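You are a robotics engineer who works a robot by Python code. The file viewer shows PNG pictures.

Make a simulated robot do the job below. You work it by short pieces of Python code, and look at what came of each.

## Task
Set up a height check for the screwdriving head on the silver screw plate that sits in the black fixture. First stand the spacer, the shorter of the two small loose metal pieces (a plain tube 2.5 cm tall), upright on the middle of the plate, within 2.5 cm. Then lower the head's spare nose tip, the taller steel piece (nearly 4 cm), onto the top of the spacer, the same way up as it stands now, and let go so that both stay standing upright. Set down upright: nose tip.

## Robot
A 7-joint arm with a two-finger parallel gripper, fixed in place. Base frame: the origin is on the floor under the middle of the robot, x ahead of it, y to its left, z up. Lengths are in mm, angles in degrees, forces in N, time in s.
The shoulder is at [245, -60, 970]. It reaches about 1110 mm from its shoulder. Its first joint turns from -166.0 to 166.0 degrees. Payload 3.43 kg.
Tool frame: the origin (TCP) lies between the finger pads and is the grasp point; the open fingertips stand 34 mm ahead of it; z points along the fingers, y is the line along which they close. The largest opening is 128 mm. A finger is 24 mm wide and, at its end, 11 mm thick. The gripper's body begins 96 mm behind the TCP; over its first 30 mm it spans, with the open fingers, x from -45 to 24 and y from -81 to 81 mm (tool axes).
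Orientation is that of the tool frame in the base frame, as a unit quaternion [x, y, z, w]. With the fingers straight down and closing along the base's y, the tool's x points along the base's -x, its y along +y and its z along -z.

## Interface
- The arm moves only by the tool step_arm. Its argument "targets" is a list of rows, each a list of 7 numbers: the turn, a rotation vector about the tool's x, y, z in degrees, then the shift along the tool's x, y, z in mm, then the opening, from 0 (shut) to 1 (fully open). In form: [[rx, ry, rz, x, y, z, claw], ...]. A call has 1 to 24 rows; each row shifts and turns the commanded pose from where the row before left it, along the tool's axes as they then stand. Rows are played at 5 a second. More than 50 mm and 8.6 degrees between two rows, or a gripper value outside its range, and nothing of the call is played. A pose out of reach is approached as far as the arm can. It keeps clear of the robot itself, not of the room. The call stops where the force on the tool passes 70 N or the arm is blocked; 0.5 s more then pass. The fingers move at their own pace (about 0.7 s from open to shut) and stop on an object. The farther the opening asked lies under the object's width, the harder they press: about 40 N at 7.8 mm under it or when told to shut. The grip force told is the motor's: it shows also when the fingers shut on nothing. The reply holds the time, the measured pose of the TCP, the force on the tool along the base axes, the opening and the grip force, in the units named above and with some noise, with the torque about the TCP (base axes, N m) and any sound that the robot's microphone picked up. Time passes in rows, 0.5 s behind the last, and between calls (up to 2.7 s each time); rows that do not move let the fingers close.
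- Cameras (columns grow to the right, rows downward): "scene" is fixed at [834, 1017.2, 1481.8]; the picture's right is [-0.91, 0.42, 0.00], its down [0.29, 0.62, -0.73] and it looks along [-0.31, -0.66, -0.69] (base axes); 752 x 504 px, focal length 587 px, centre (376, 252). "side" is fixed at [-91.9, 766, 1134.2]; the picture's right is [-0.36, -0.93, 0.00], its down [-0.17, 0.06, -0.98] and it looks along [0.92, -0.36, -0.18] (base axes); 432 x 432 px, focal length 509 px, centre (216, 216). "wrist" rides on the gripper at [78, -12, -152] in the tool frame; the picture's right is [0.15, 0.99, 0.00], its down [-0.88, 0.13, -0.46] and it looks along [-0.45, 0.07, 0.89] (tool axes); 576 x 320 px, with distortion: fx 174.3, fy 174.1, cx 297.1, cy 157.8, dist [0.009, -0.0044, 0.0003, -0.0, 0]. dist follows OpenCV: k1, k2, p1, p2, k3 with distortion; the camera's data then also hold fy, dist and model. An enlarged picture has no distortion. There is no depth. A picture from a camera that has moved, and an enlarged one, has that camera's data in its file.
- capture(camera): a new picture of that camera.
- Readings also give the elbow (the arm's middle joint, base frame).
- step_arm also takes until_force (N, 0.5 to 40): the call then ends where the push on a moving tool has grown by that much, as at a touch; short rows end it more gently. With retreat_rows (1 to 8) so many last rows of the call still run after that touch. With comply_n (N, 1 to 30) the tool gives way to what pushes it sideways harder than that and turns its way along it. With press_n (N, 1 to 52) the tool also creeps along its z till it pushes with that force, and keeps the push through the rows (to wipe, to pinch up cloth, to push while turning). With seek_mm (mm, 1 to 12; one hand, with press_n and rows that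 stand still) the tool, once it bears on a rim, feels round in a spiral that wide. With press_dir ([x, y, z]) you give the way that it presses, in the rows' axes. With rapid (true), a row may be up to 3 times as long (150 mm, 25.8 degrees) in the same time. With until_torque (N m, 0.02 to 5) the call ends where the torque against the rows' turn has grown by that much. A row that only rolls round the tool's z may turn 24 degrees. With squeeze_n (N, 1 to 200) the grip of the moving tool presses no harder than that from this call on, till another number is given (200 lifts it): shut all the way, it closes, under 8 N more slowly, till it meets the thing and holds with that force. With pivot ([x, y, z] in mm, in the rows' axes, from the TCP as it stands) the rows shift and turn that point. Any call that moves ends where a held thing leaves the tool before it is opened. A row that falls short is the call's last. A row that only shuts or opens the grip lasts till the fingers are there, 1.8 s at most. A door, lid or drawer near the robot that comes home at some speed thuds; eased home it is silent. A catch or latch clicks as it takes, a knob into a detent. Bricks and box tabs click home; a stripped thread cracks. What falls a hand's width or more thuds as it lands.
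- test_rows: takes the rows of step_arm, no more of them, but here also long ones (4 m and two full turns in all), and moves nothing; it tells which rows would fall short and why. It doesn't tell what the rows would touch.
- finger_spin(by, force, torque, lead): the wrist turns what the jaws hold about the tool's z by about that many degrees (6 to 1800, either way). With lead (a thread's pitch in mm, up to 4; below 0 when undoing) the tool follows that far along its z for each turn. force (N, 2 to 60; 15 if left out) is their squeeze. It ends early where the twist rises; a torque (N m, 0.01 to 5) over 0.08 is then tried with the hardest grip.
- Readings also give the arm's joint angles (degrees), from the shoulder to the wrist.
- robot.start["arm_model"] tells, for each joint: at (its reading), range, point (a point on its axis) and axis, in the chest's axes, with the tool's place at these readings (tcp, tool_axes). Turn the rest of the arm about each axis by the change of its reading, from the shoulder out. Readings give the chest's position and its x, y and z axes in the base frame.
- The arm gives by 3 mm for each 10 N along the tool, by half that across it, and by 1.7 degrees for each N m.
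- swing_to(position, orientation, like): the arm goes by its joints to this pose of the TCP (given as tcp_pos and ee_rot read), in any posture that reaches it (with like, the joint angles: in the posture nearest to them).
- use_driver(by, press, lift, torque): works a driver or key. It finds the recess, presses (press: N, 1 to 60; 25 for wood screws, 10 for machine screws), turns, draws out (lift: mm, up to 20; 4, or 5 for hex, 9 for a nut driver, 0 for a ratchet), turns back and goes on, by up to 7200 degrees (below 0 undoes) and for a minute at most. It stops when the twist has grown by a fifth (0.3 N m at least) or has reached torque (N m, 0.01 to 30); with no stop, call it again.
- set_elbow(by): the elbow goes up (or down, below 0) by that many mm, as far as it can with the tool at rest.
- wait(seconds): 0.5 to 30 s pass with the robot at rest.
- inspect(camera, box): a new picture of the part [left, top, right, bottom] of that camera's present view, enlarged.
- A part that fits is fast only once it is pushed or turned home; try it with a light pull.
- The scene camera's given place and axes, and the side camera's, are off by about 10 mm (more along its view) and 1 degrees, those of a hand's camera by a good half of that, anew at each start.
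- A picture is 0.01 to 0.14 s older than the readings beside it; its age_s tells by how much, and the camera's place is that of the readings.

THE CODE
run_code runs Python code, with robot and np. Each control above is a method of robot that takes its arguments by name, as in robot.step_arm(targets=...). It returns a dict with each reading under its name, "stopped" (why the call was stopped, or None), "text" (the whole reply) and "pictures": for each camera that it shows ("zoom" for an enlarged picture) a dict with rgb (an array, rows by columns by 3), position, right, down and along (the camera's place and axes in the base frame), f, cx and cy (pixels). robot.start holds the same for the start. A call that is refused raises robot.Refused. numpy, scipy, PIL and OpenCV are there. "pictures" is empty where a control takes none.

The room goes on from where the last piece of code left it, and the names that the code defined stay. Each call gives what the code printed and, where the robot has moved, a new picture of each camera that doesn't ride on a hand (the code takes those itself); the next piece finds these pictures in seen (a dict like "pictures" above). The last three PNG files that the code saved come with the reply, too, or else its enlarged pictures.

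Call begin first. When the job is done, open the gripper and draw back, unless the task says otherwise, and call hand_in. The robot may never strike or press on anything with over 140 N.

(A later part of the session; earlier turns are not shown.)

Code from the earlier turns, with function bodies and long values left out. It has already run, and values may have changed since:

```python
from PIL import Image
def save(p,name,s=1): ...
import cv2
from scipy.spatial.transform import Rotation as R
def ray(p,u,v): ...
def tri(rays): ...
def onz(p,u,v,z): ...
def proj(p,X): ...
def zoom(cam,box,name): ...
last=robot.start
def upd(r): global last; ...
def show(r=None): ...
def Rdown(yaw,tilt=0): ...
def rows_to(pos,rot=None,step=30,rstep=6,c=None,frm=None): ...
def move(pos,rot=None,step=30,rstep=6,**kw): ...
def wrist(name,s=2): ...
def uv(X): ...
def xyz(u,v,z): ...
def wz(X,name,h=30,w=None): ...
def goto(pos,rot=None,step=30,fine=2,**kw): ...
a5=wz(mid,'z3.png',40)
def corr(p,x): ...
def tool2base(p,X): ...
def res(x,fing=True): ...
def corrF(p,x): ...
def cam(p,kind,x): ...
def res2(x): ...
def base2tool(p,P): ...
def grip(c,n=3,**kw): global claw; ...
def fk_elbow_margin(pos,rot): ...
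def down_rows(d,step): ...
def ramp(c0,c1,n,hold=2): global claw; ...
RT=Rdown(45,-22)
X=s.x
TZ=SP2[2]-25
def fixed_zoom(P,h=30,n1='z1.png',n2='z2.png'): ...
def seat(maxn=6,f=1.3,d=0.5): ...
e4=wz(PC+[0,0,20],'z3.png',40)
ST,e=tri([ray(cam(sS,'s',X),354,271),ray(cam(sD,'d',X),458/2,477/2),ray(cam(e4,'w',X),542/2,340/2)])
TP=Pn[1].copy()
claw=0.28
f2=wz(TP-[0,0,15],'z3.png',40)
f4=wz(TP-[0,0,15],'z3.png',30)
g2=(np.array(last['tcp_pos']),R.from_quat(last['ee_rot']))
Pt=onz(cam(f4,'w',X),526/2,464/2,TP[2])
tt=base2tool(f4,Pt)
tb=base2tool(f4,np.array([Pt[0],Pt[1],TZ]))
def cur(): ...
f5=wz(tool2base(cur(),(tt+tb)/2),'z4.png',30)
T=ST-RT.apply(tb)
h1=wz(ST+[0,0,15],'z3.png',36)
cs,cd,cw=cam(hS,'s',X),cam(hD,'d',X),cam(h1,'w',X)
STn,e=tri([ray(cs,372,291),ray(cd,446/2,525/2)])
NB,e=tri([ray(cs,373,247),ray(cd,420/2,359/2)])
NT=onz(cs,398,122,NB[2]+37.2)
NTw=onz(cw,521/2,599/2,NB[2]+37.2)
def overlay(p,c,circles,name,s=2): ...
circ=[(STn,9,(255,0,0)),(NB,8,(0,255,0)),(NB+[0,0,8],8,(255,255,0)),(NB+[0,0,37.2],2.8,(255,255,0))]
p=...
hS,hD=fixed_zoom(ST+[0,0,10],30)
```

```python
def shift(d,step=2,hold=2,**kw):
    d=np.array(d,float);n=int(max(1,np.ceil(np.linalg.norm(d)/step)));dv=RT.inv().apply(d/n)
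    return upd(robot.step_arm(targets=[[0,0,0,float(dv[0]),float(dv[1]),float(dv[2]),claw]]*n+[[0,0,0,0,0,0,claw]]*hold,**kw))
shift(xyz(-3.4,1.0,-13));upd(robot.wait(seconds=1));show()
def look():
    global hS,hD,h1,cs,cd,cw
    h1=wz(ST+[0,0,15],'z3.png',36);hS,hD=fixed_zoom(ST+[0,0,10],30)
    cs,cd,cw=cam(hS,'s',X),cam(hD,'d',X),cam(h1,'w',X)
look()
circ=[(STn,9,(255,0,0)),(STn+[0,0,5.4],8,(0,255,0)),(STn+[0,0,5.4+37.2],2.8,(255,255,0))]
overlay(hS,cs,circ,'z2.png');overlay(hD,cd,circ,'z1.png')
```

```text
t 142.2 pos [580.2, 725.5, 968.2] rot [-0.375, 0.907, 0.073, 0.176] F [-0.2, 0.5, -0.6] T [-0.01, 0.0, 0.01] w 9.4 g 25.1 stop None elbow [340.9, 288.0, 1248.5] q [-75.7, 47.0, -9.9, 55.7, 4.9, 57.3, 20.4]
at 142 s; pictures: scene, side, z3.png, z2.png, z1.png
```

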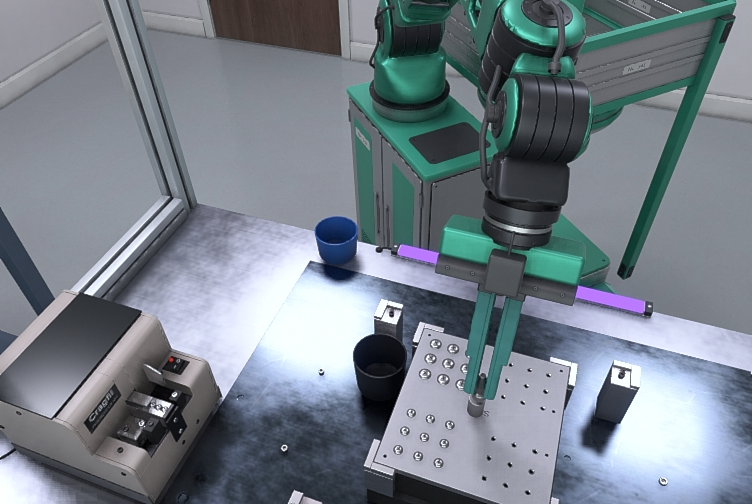

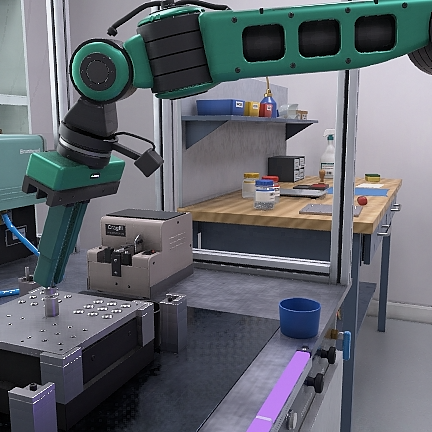

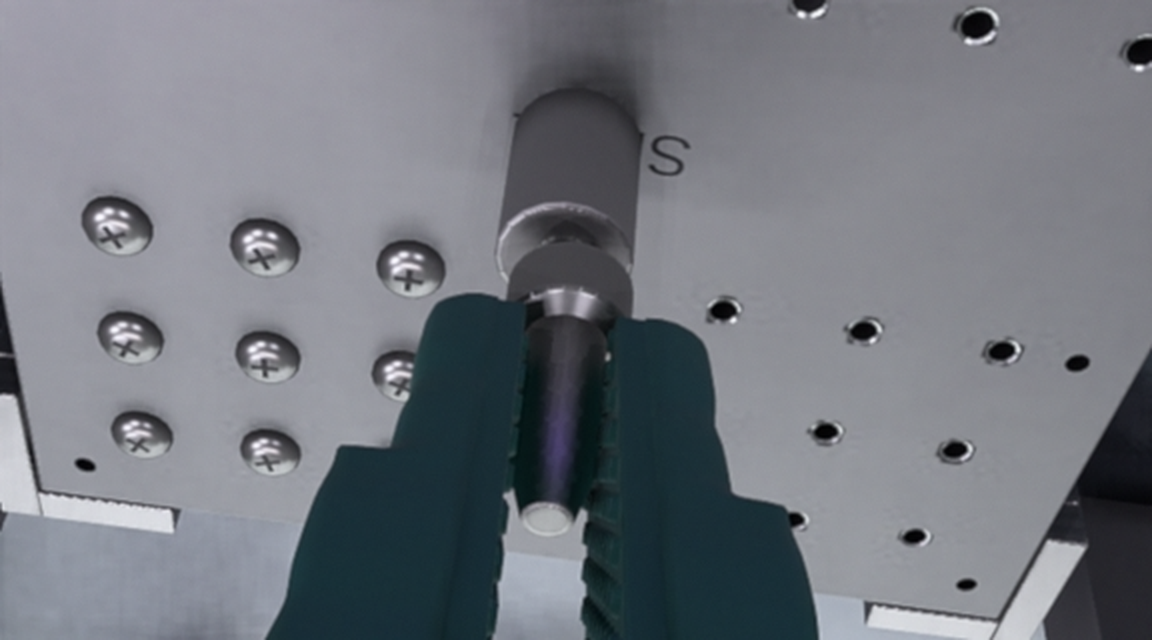

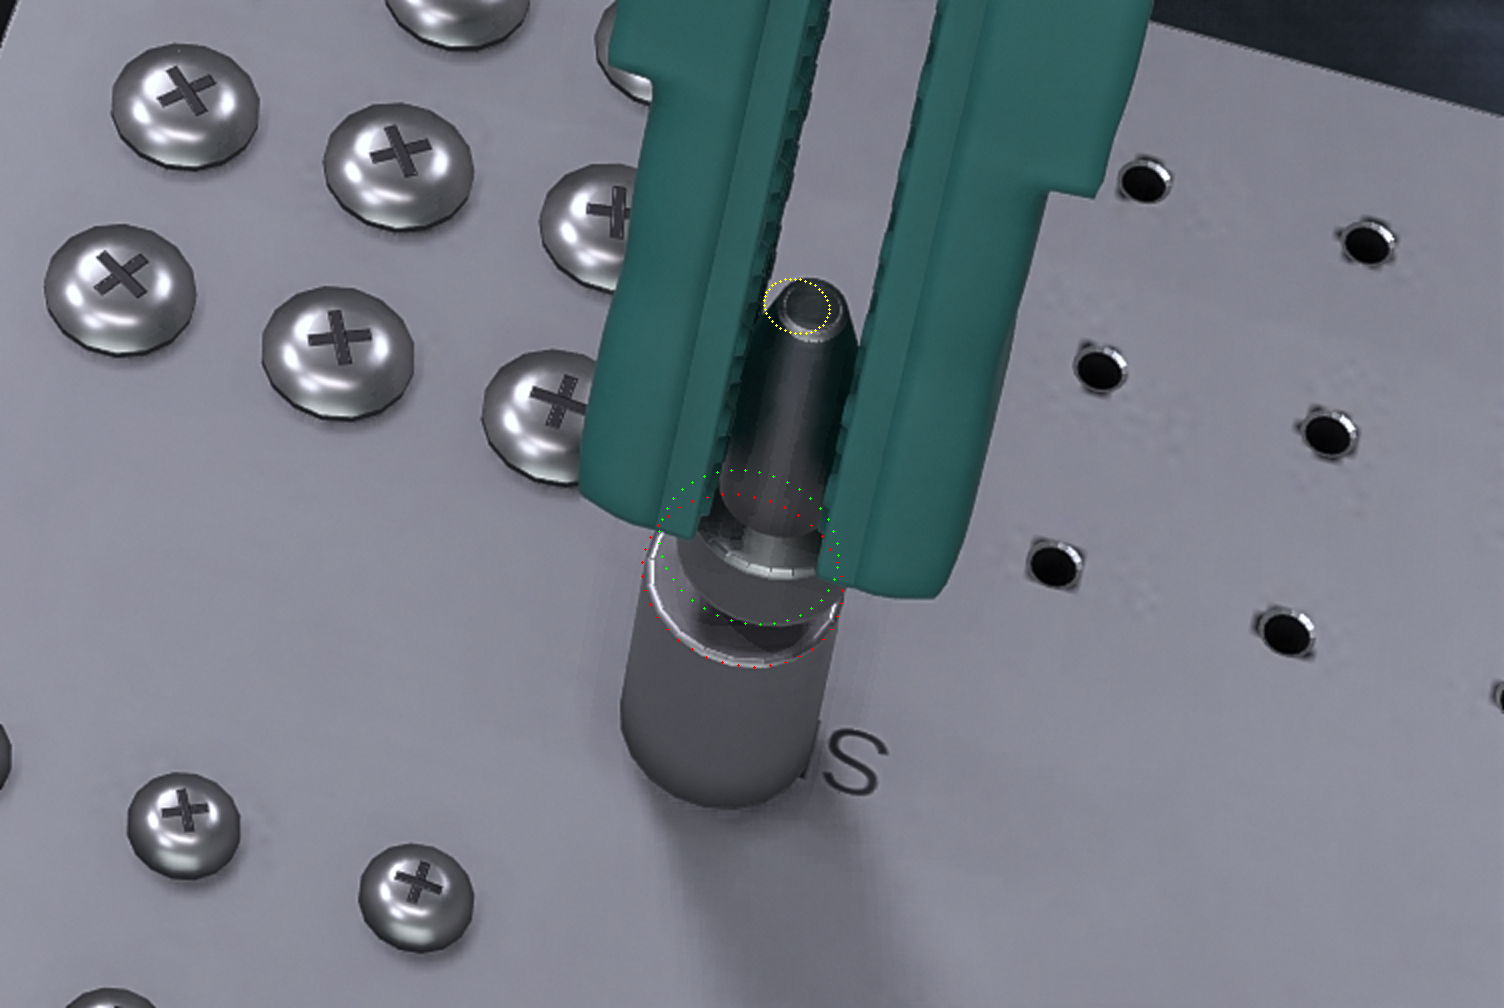

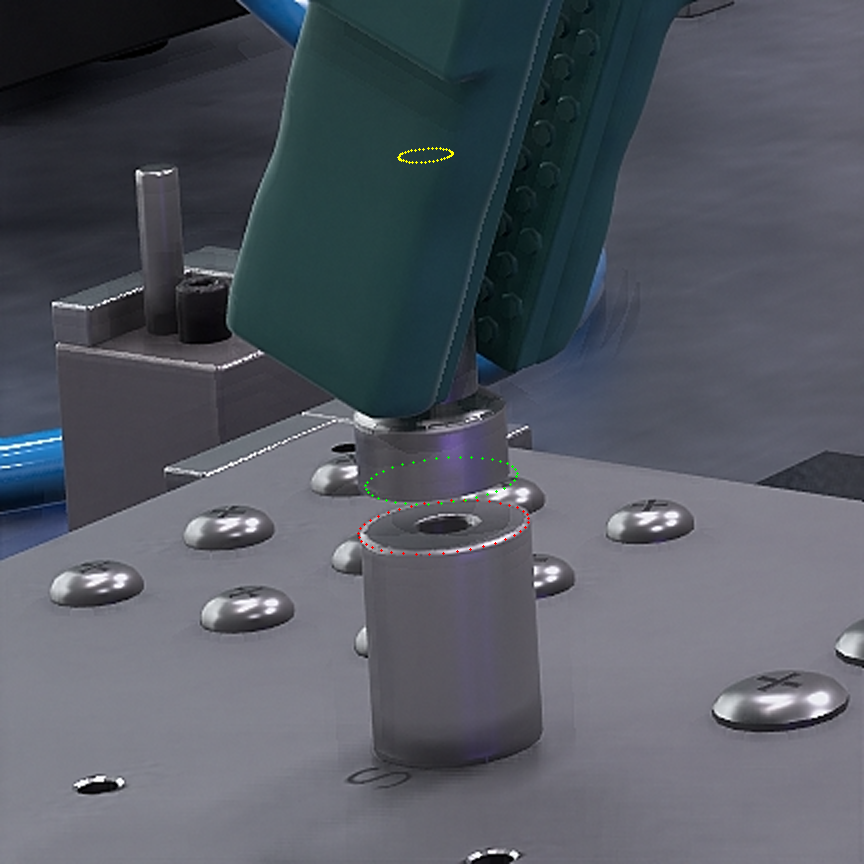

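```python
NB,e=tri([ray(cs,763/2,549/2),ray(cd,433/2,480/2)]);d=uv(NB-STn);print(NB,e,d)
shift(xyz(-d[0],-d[1],-(d[2]-2.2)),step=1);upd(robot.wait(seconds=1));show()
look()
circ=[(STn,9,(255,0,0)),(STn+[0,0,2.2],8,(0,255,0)),(STn+[0,0,2.2+37.2],2.8,(255,255,0))]
overlay(hS,cs,circ,'z2.png');overlay(hD,cd,circ,'z1.png')
```

```text
[588.92 733.55 918.89] [0.02 0.02] [0.09 1.25 5.72]
t 144.5 pos [581.9, 724.5, 964.9] rot [-0.375, 0.907, 0.073, 0.176] F [0.1, -0.4, 0.6] T [0.03, -0.01, 0.02] w 9.4 g 24.9 stop None elbow [341.7, 285.9, 1252.6] q [-75.6, 46.8, -9.8, 56.4, 4.9, 56.7, 20.4]
at 145 s; pictures: scene, side, z3.png, z2.png, z1.png
```

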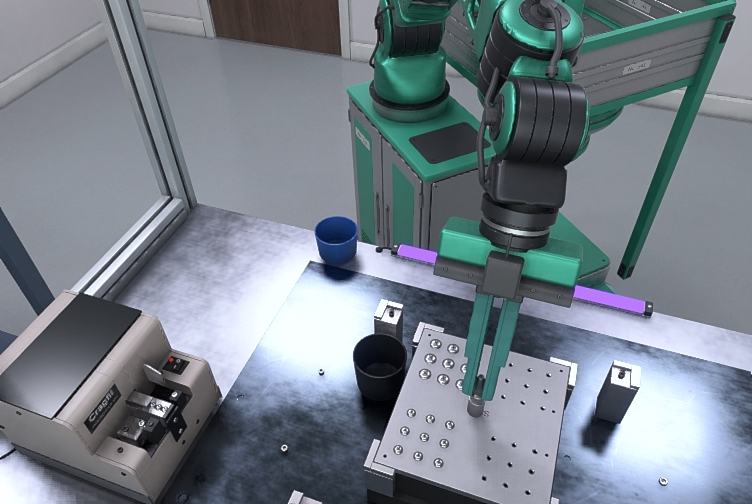

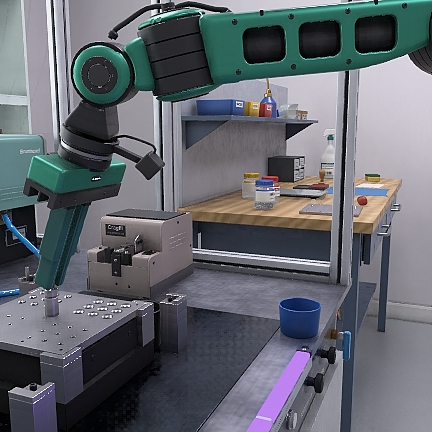

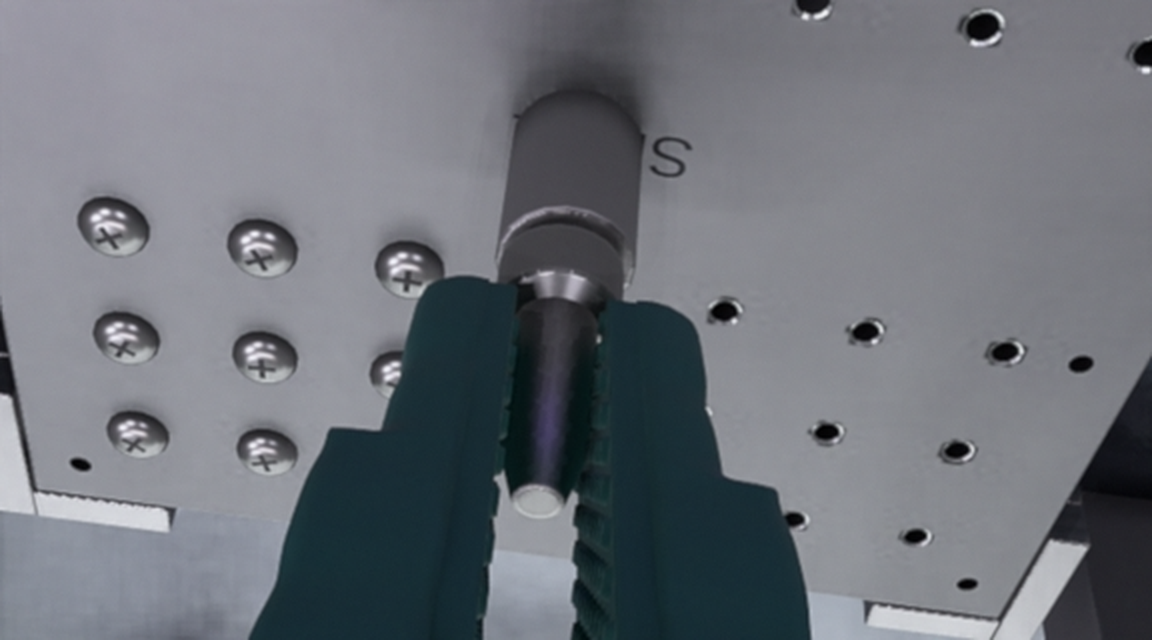

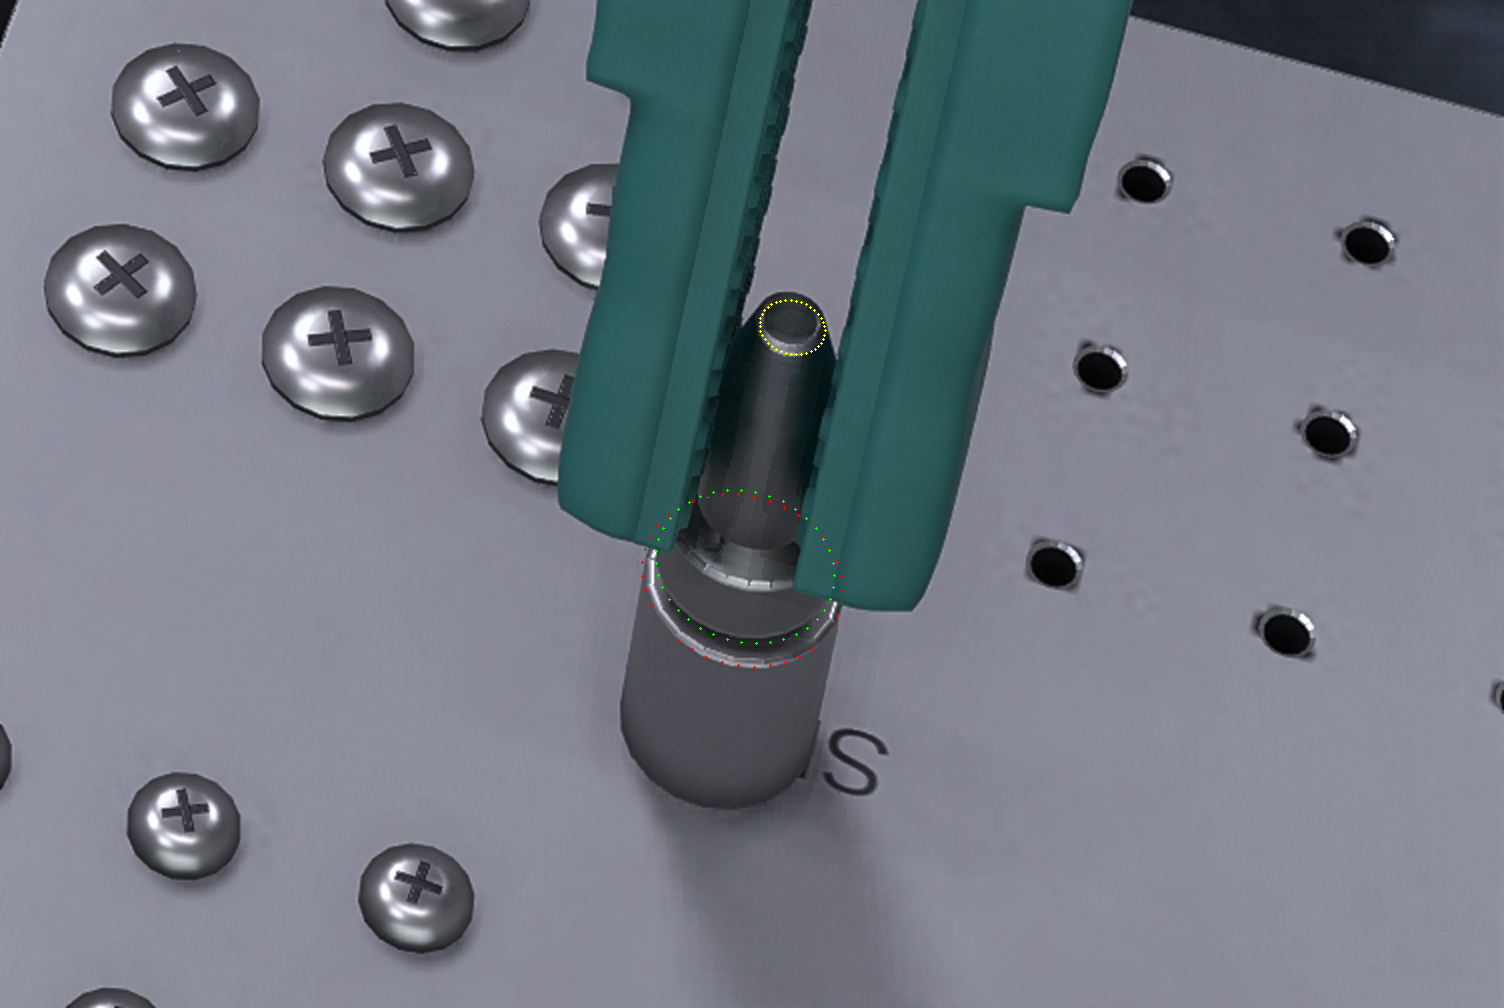

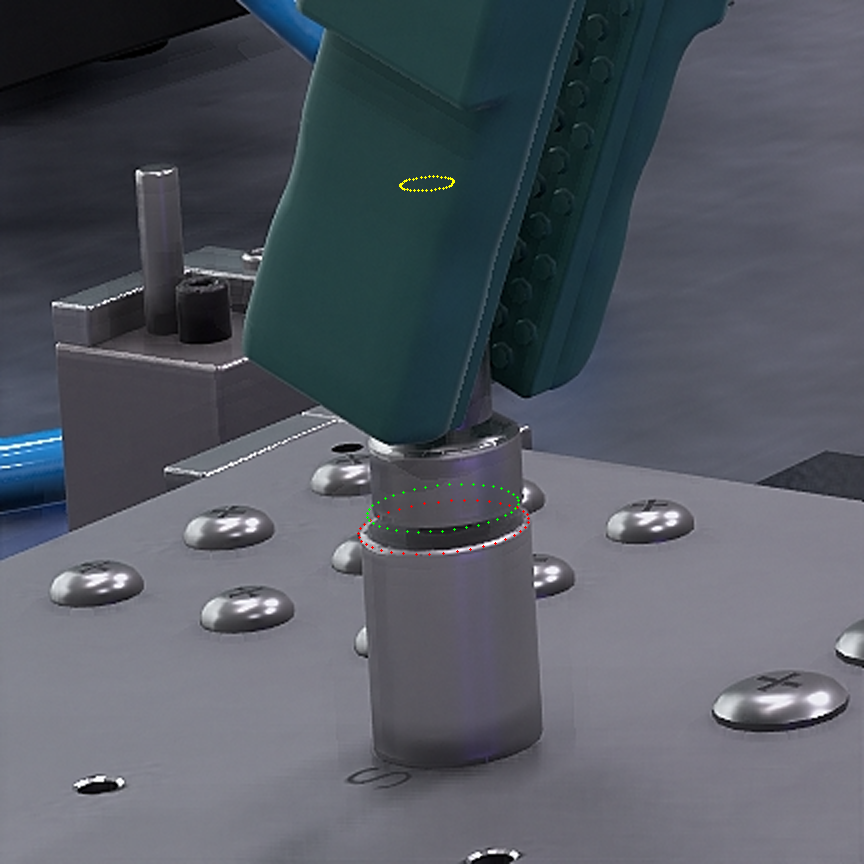

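```python
shift([0,0,-1.5],step=0.5);upd(robot.wait(seconds=1));show()
for i in range(7):
    shift([0,0,-0.4],step=0.4,hold=1);upd(robot.wait(seconds=1.5))
    print(i,last['tcp_pos'],last['contact_force'])
    if last['contact_force'][2]>1.2: break
look()
```

```text
t 146.6 pos [582.3, 724.8, 962.6] rot [-0.375, 0.907, 0.073, 0.176] F [-0.1, -0.9, -0.4] T [0.01, 0.02, -0.03] w 9.4 g 24.6 stop None elbow [341.7, 285.9, 1252.6] q [-75.6, 46.8, -9.8, 56.7, 4.9, 56.5, 20.4]
0 [582.0, 724.9, 962.1] [-1.1, 0.0, 0.4]
1 [581.7, 723.9, 962.9] [0.0, 0.2, 1.7]
at 151 s; pictures: scene, side, z3.png, z2.png, z1.png
```

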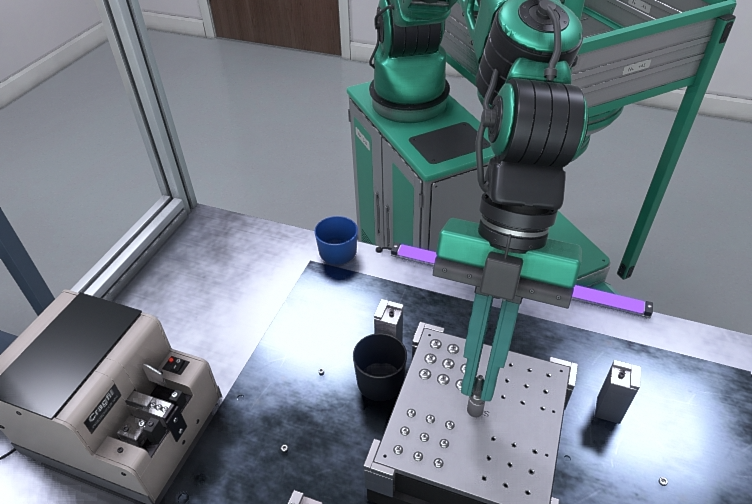

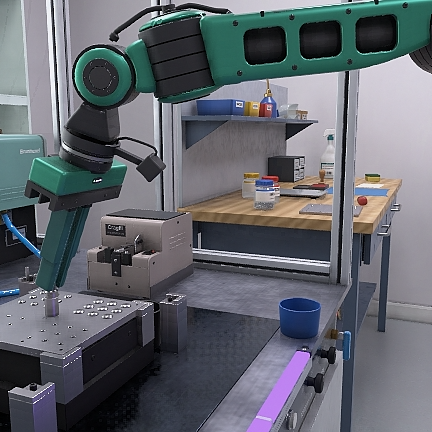

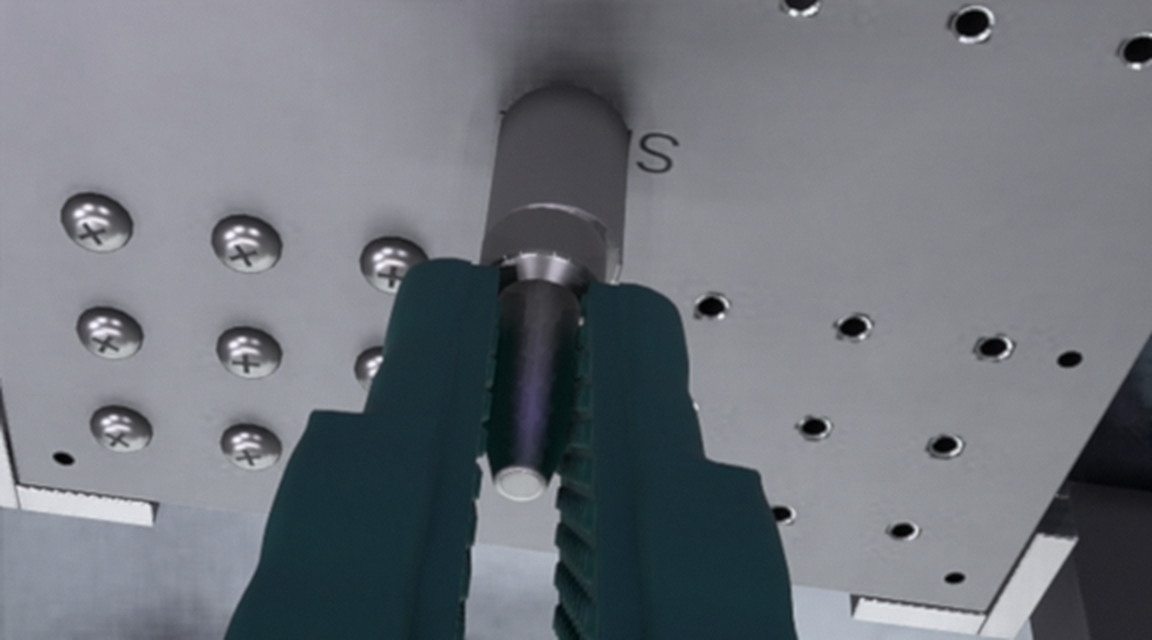

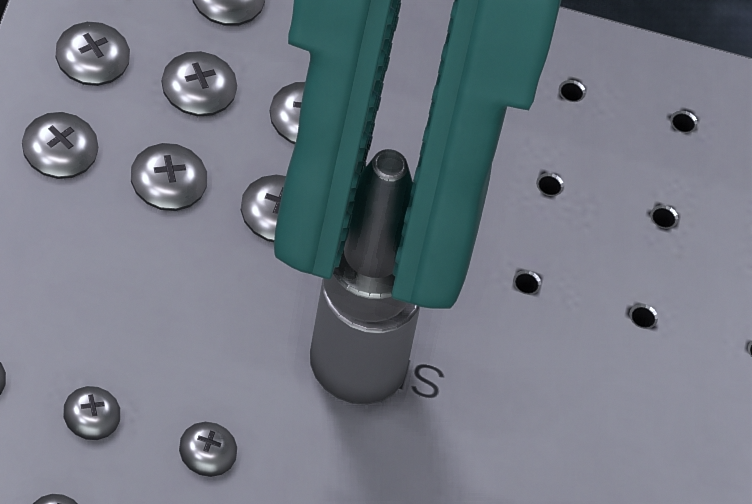

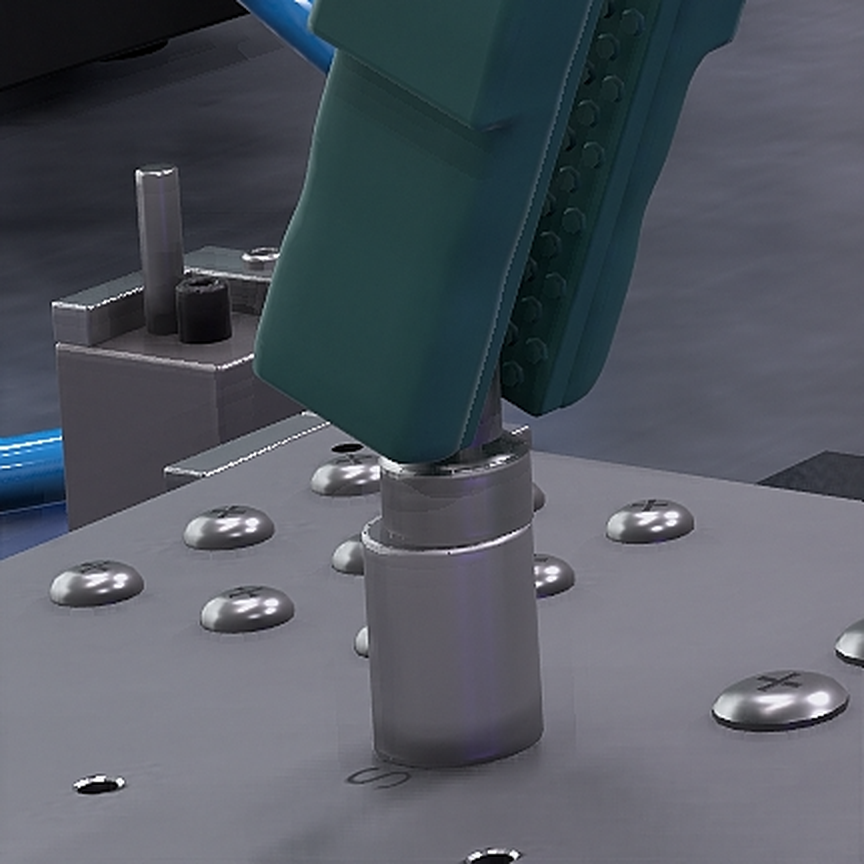

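```python
shift([0,0,1.5],step=0.75)
shift([0.1,1.3,0],step=0.7);upd(robot.wait(seconds=0.7));show()
shift([0,0,-0.8],step=0.4);upd(robot.wait(seconds=1));show()
for i in range(6):
    if last['contact_force'][2]>1.2: break
    shift([0,0,-0.35],step=0.4,hold=1);upd(robot.wait(seconds=1.5))
    print(i,last['tcp_pos'],last['contact_force'])
look()
```

```text
t 154.1 pos [582.6, 724.3, 963.3] rot [-0.376, 0.907, 0.073, 0.177] F [0.3, -0.5, -1.7] T [0.0, 0.0, -0.02] w 9.4 g 24.7 stop None elbow [343.0, 288.8, 1251.5] q [-75.5, 46.9, -9.8, 56.5, 4.9, 56.6, 20.4]
t 156.0 pos [582.4, 725.9, 961.7] rot [-0.376, 0.907, 0.073, 0.177] F [-0.1, -0.3, 0.0] T [-0.03, 0.05, 0.02] w 9.4 g 24.8 stop None elbow [342.9, 288.0, 1250.5] q [-75.6, 47.1, -9.8, 56.3, 4.9, 56.6, 20.4]
0 [582.4, 725.9, 961.7] [0.4, -0.3, -0.4]
1 [583.4, 725.0, 961.8] [-0.1, 0.1, 1.7]
at 160 s; pictures: scene, side, z3.png, z2.png, z1.png
```

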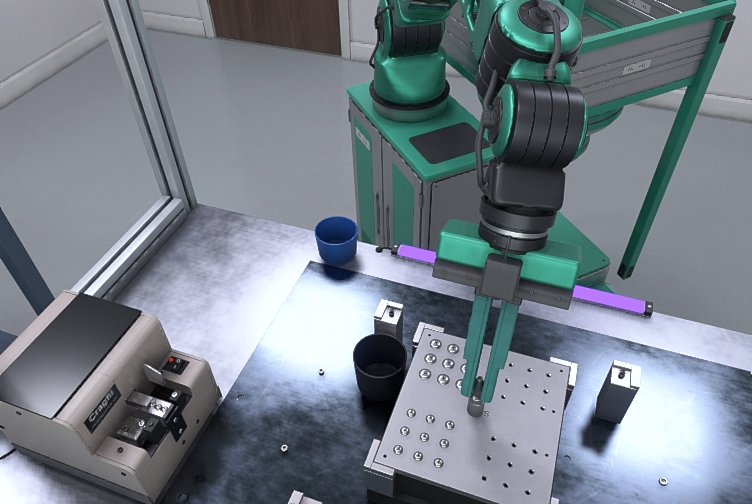

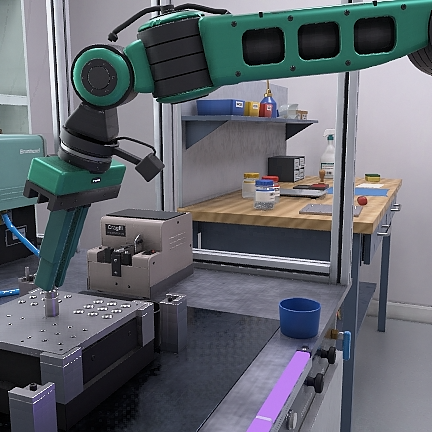

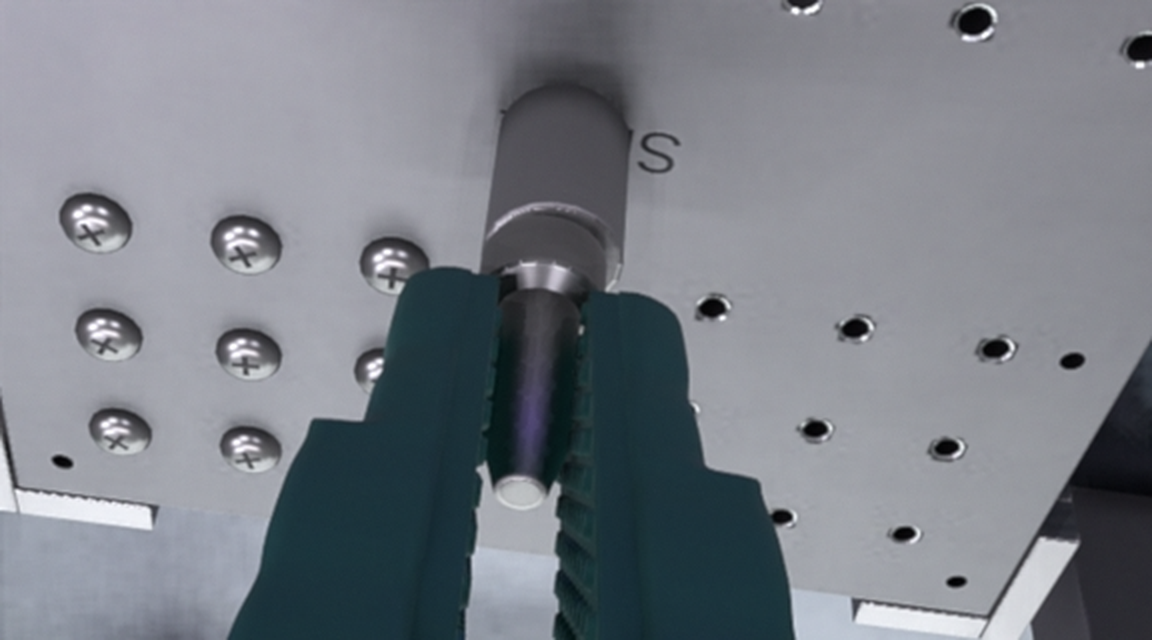

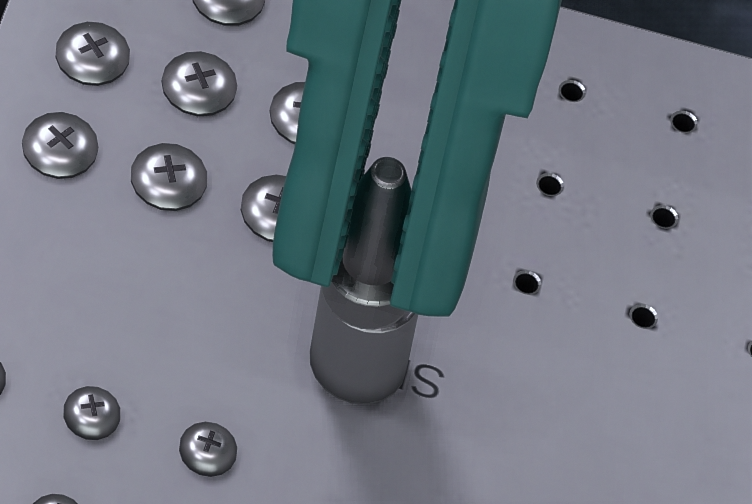

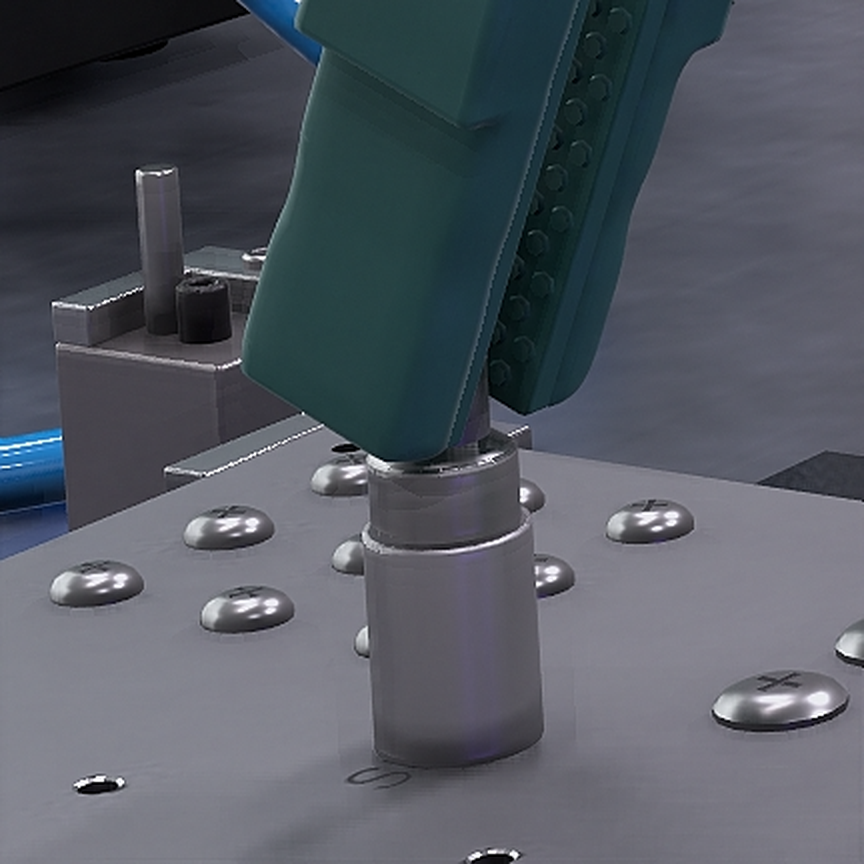

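```python
ramp(0.105,0.32,7);upd(robot.wait(seconds=1));show()
look()
```

```text
t 163.2 pos [583.3, 726.1, 960.9] rot [-0.376, 0.907, 0.074, 0.175] F [0.6, -0.6, 0.8] T [0.01, -0.02, 0.03] w 41.1 g 0.1 stop None elbow [343.5, 286.4, 1248.3] q [-75.4, 47.1, -9.7, 56.2, 4.9, 56.7, 20.4]
at 163 s; pictures: scene, side, z3.png, z2.png, z1.png
```

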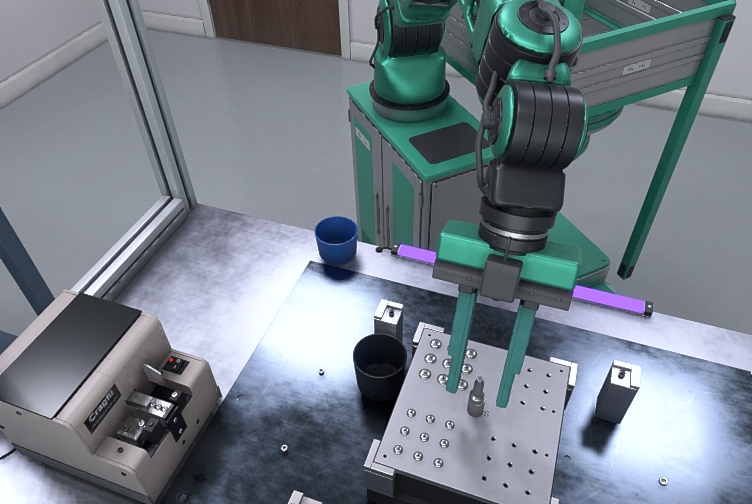

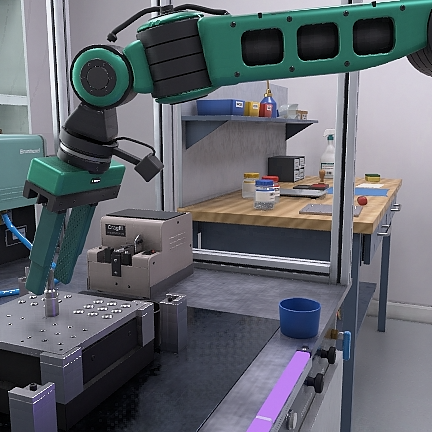

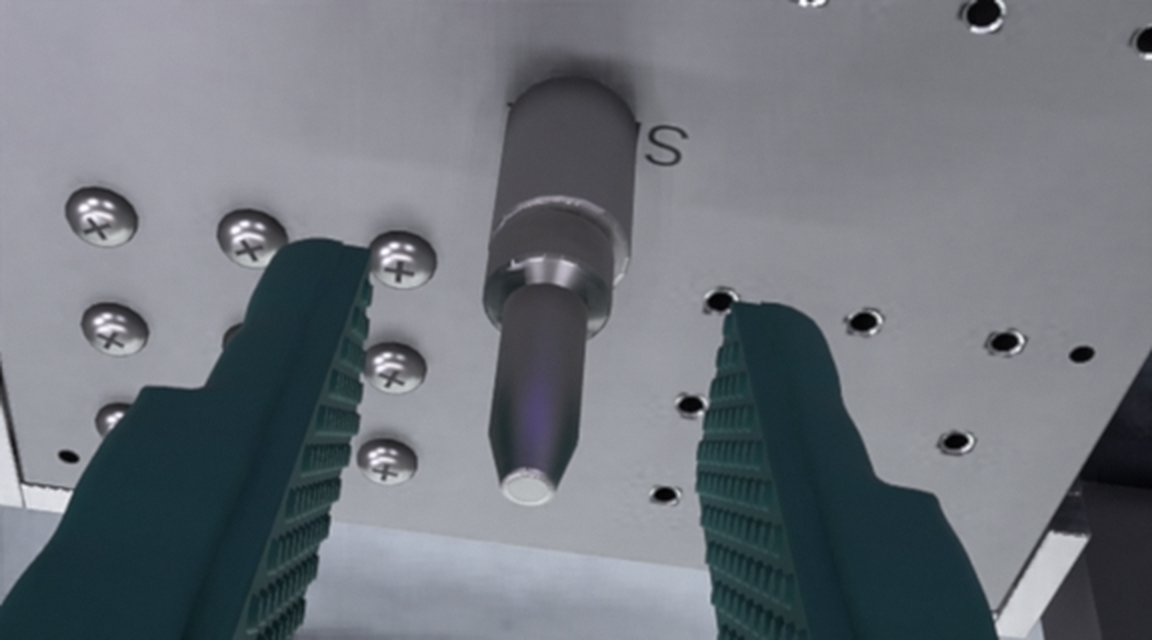

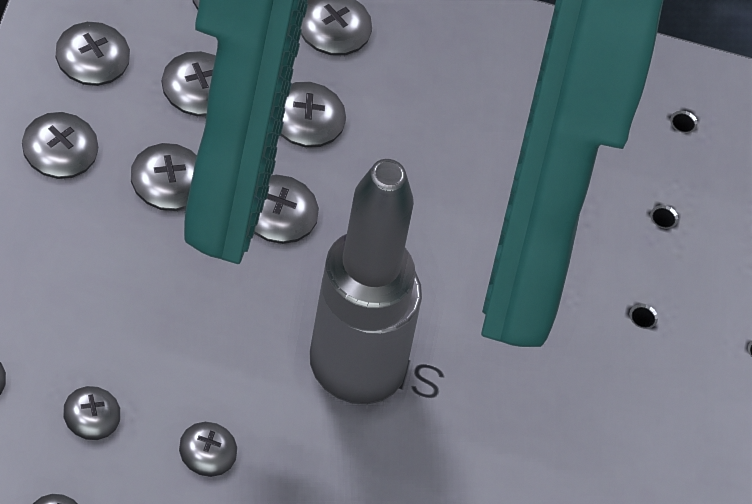

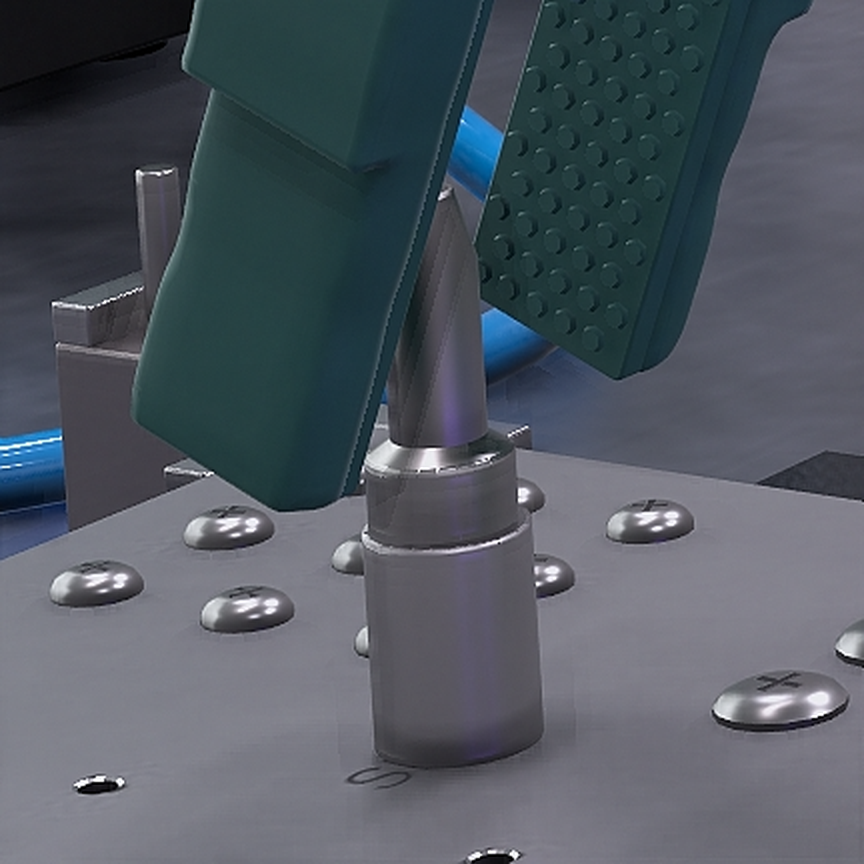

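```python
ramp(0.35,0.55,3,hold=1)
upd(robot.step_arm(targets=[[0,0,0,0,0,-6,claw]]*10));show()
claw=1.0
move(xyz(760,40,1070),RT,step=20);show()
upd(robot.wait(seconds=4));show()
hS,hD=fixed_zoom(ST+[0,0,8],32)
w=wrist('w.png')
```

```text
t 167.1 pos [567.2, 709.0, 1017.8] rot [-0.376, 0.907, 0.071, 0.178] F [0.2, 0.7, -0.4] T [0.0, 0.01, -0.01] w 70.3 g 0.0 stop None elbow [326.6, 265.7, 1274.4] q [-77.2, 42.8, -10.8, 56.6, 5.9, 60.9, 19.7]
t 169.4 pos [509.9, 565.7, 1067.9] rot [-0.377, 0.906, 0.073, 0.177] F [0.0, 0.2, 0.4] T [-0.03, 0.0, 0.02] w 127.8 g 0.1 stop None elbow [272.9, 130.2, 1386.2] q [-83.5, 19.9, -13.3, 87.6, 9.8, 52.5, 17.8]
t 173.4 pos [510.1, 565.8, 1067.9] rot [-0.377, 0.906, 0.073, 0.177] F [0.6, -0.5, 0.0] T [0.02, 0.03, -0.01] w 127.8 g 0.0 stop None elbow [272.9, 130.2, 1386.2] q [-83.5, 20.0, -13.3, 87.5, 9.8, 52.6, 17.8]
at 173 s; pictures: scene, side, z2.png, z1.png, w.png
```

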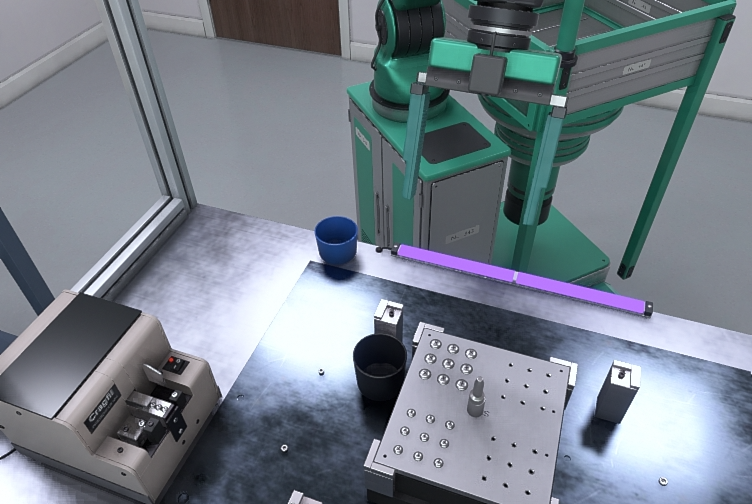

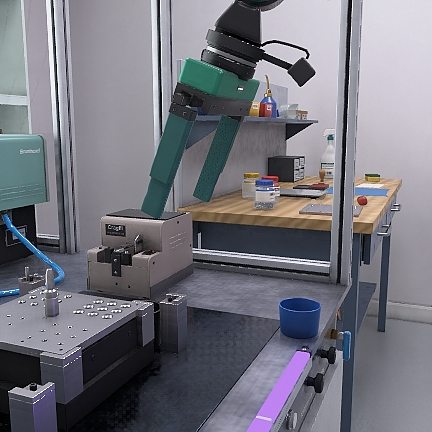

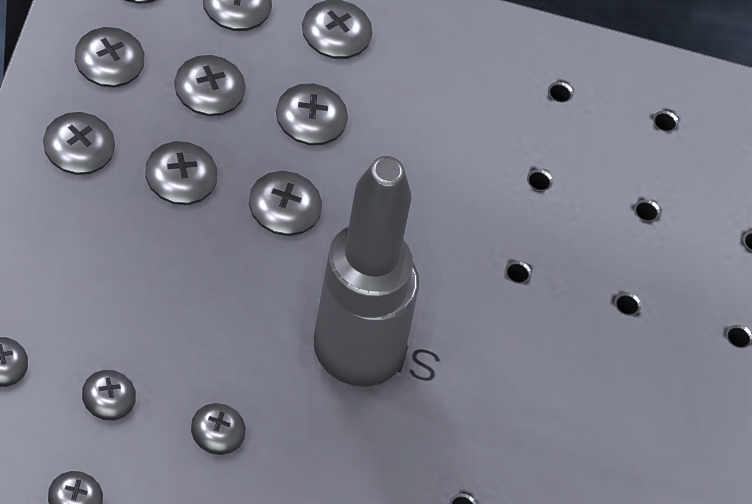

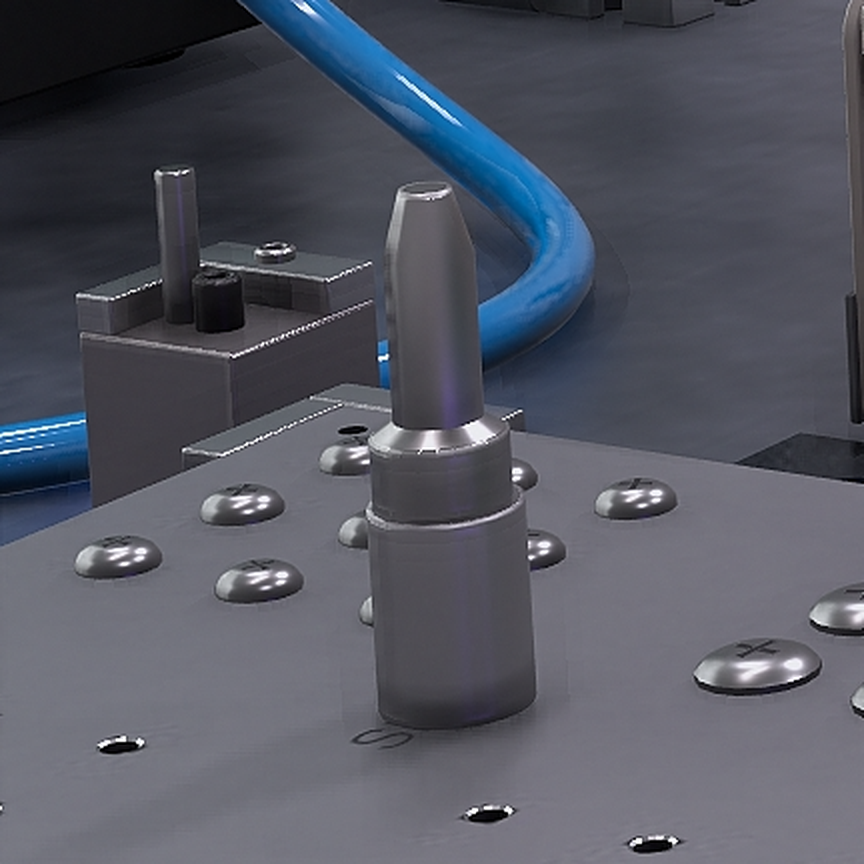

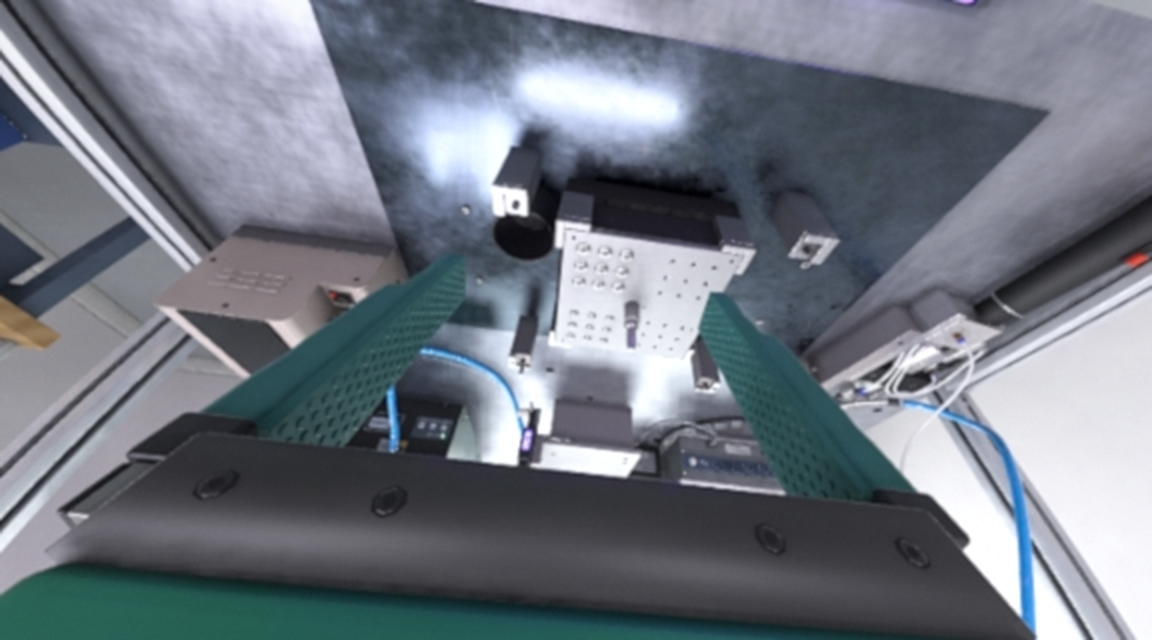

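Request:
hand_in()

```text
Handed in.
```

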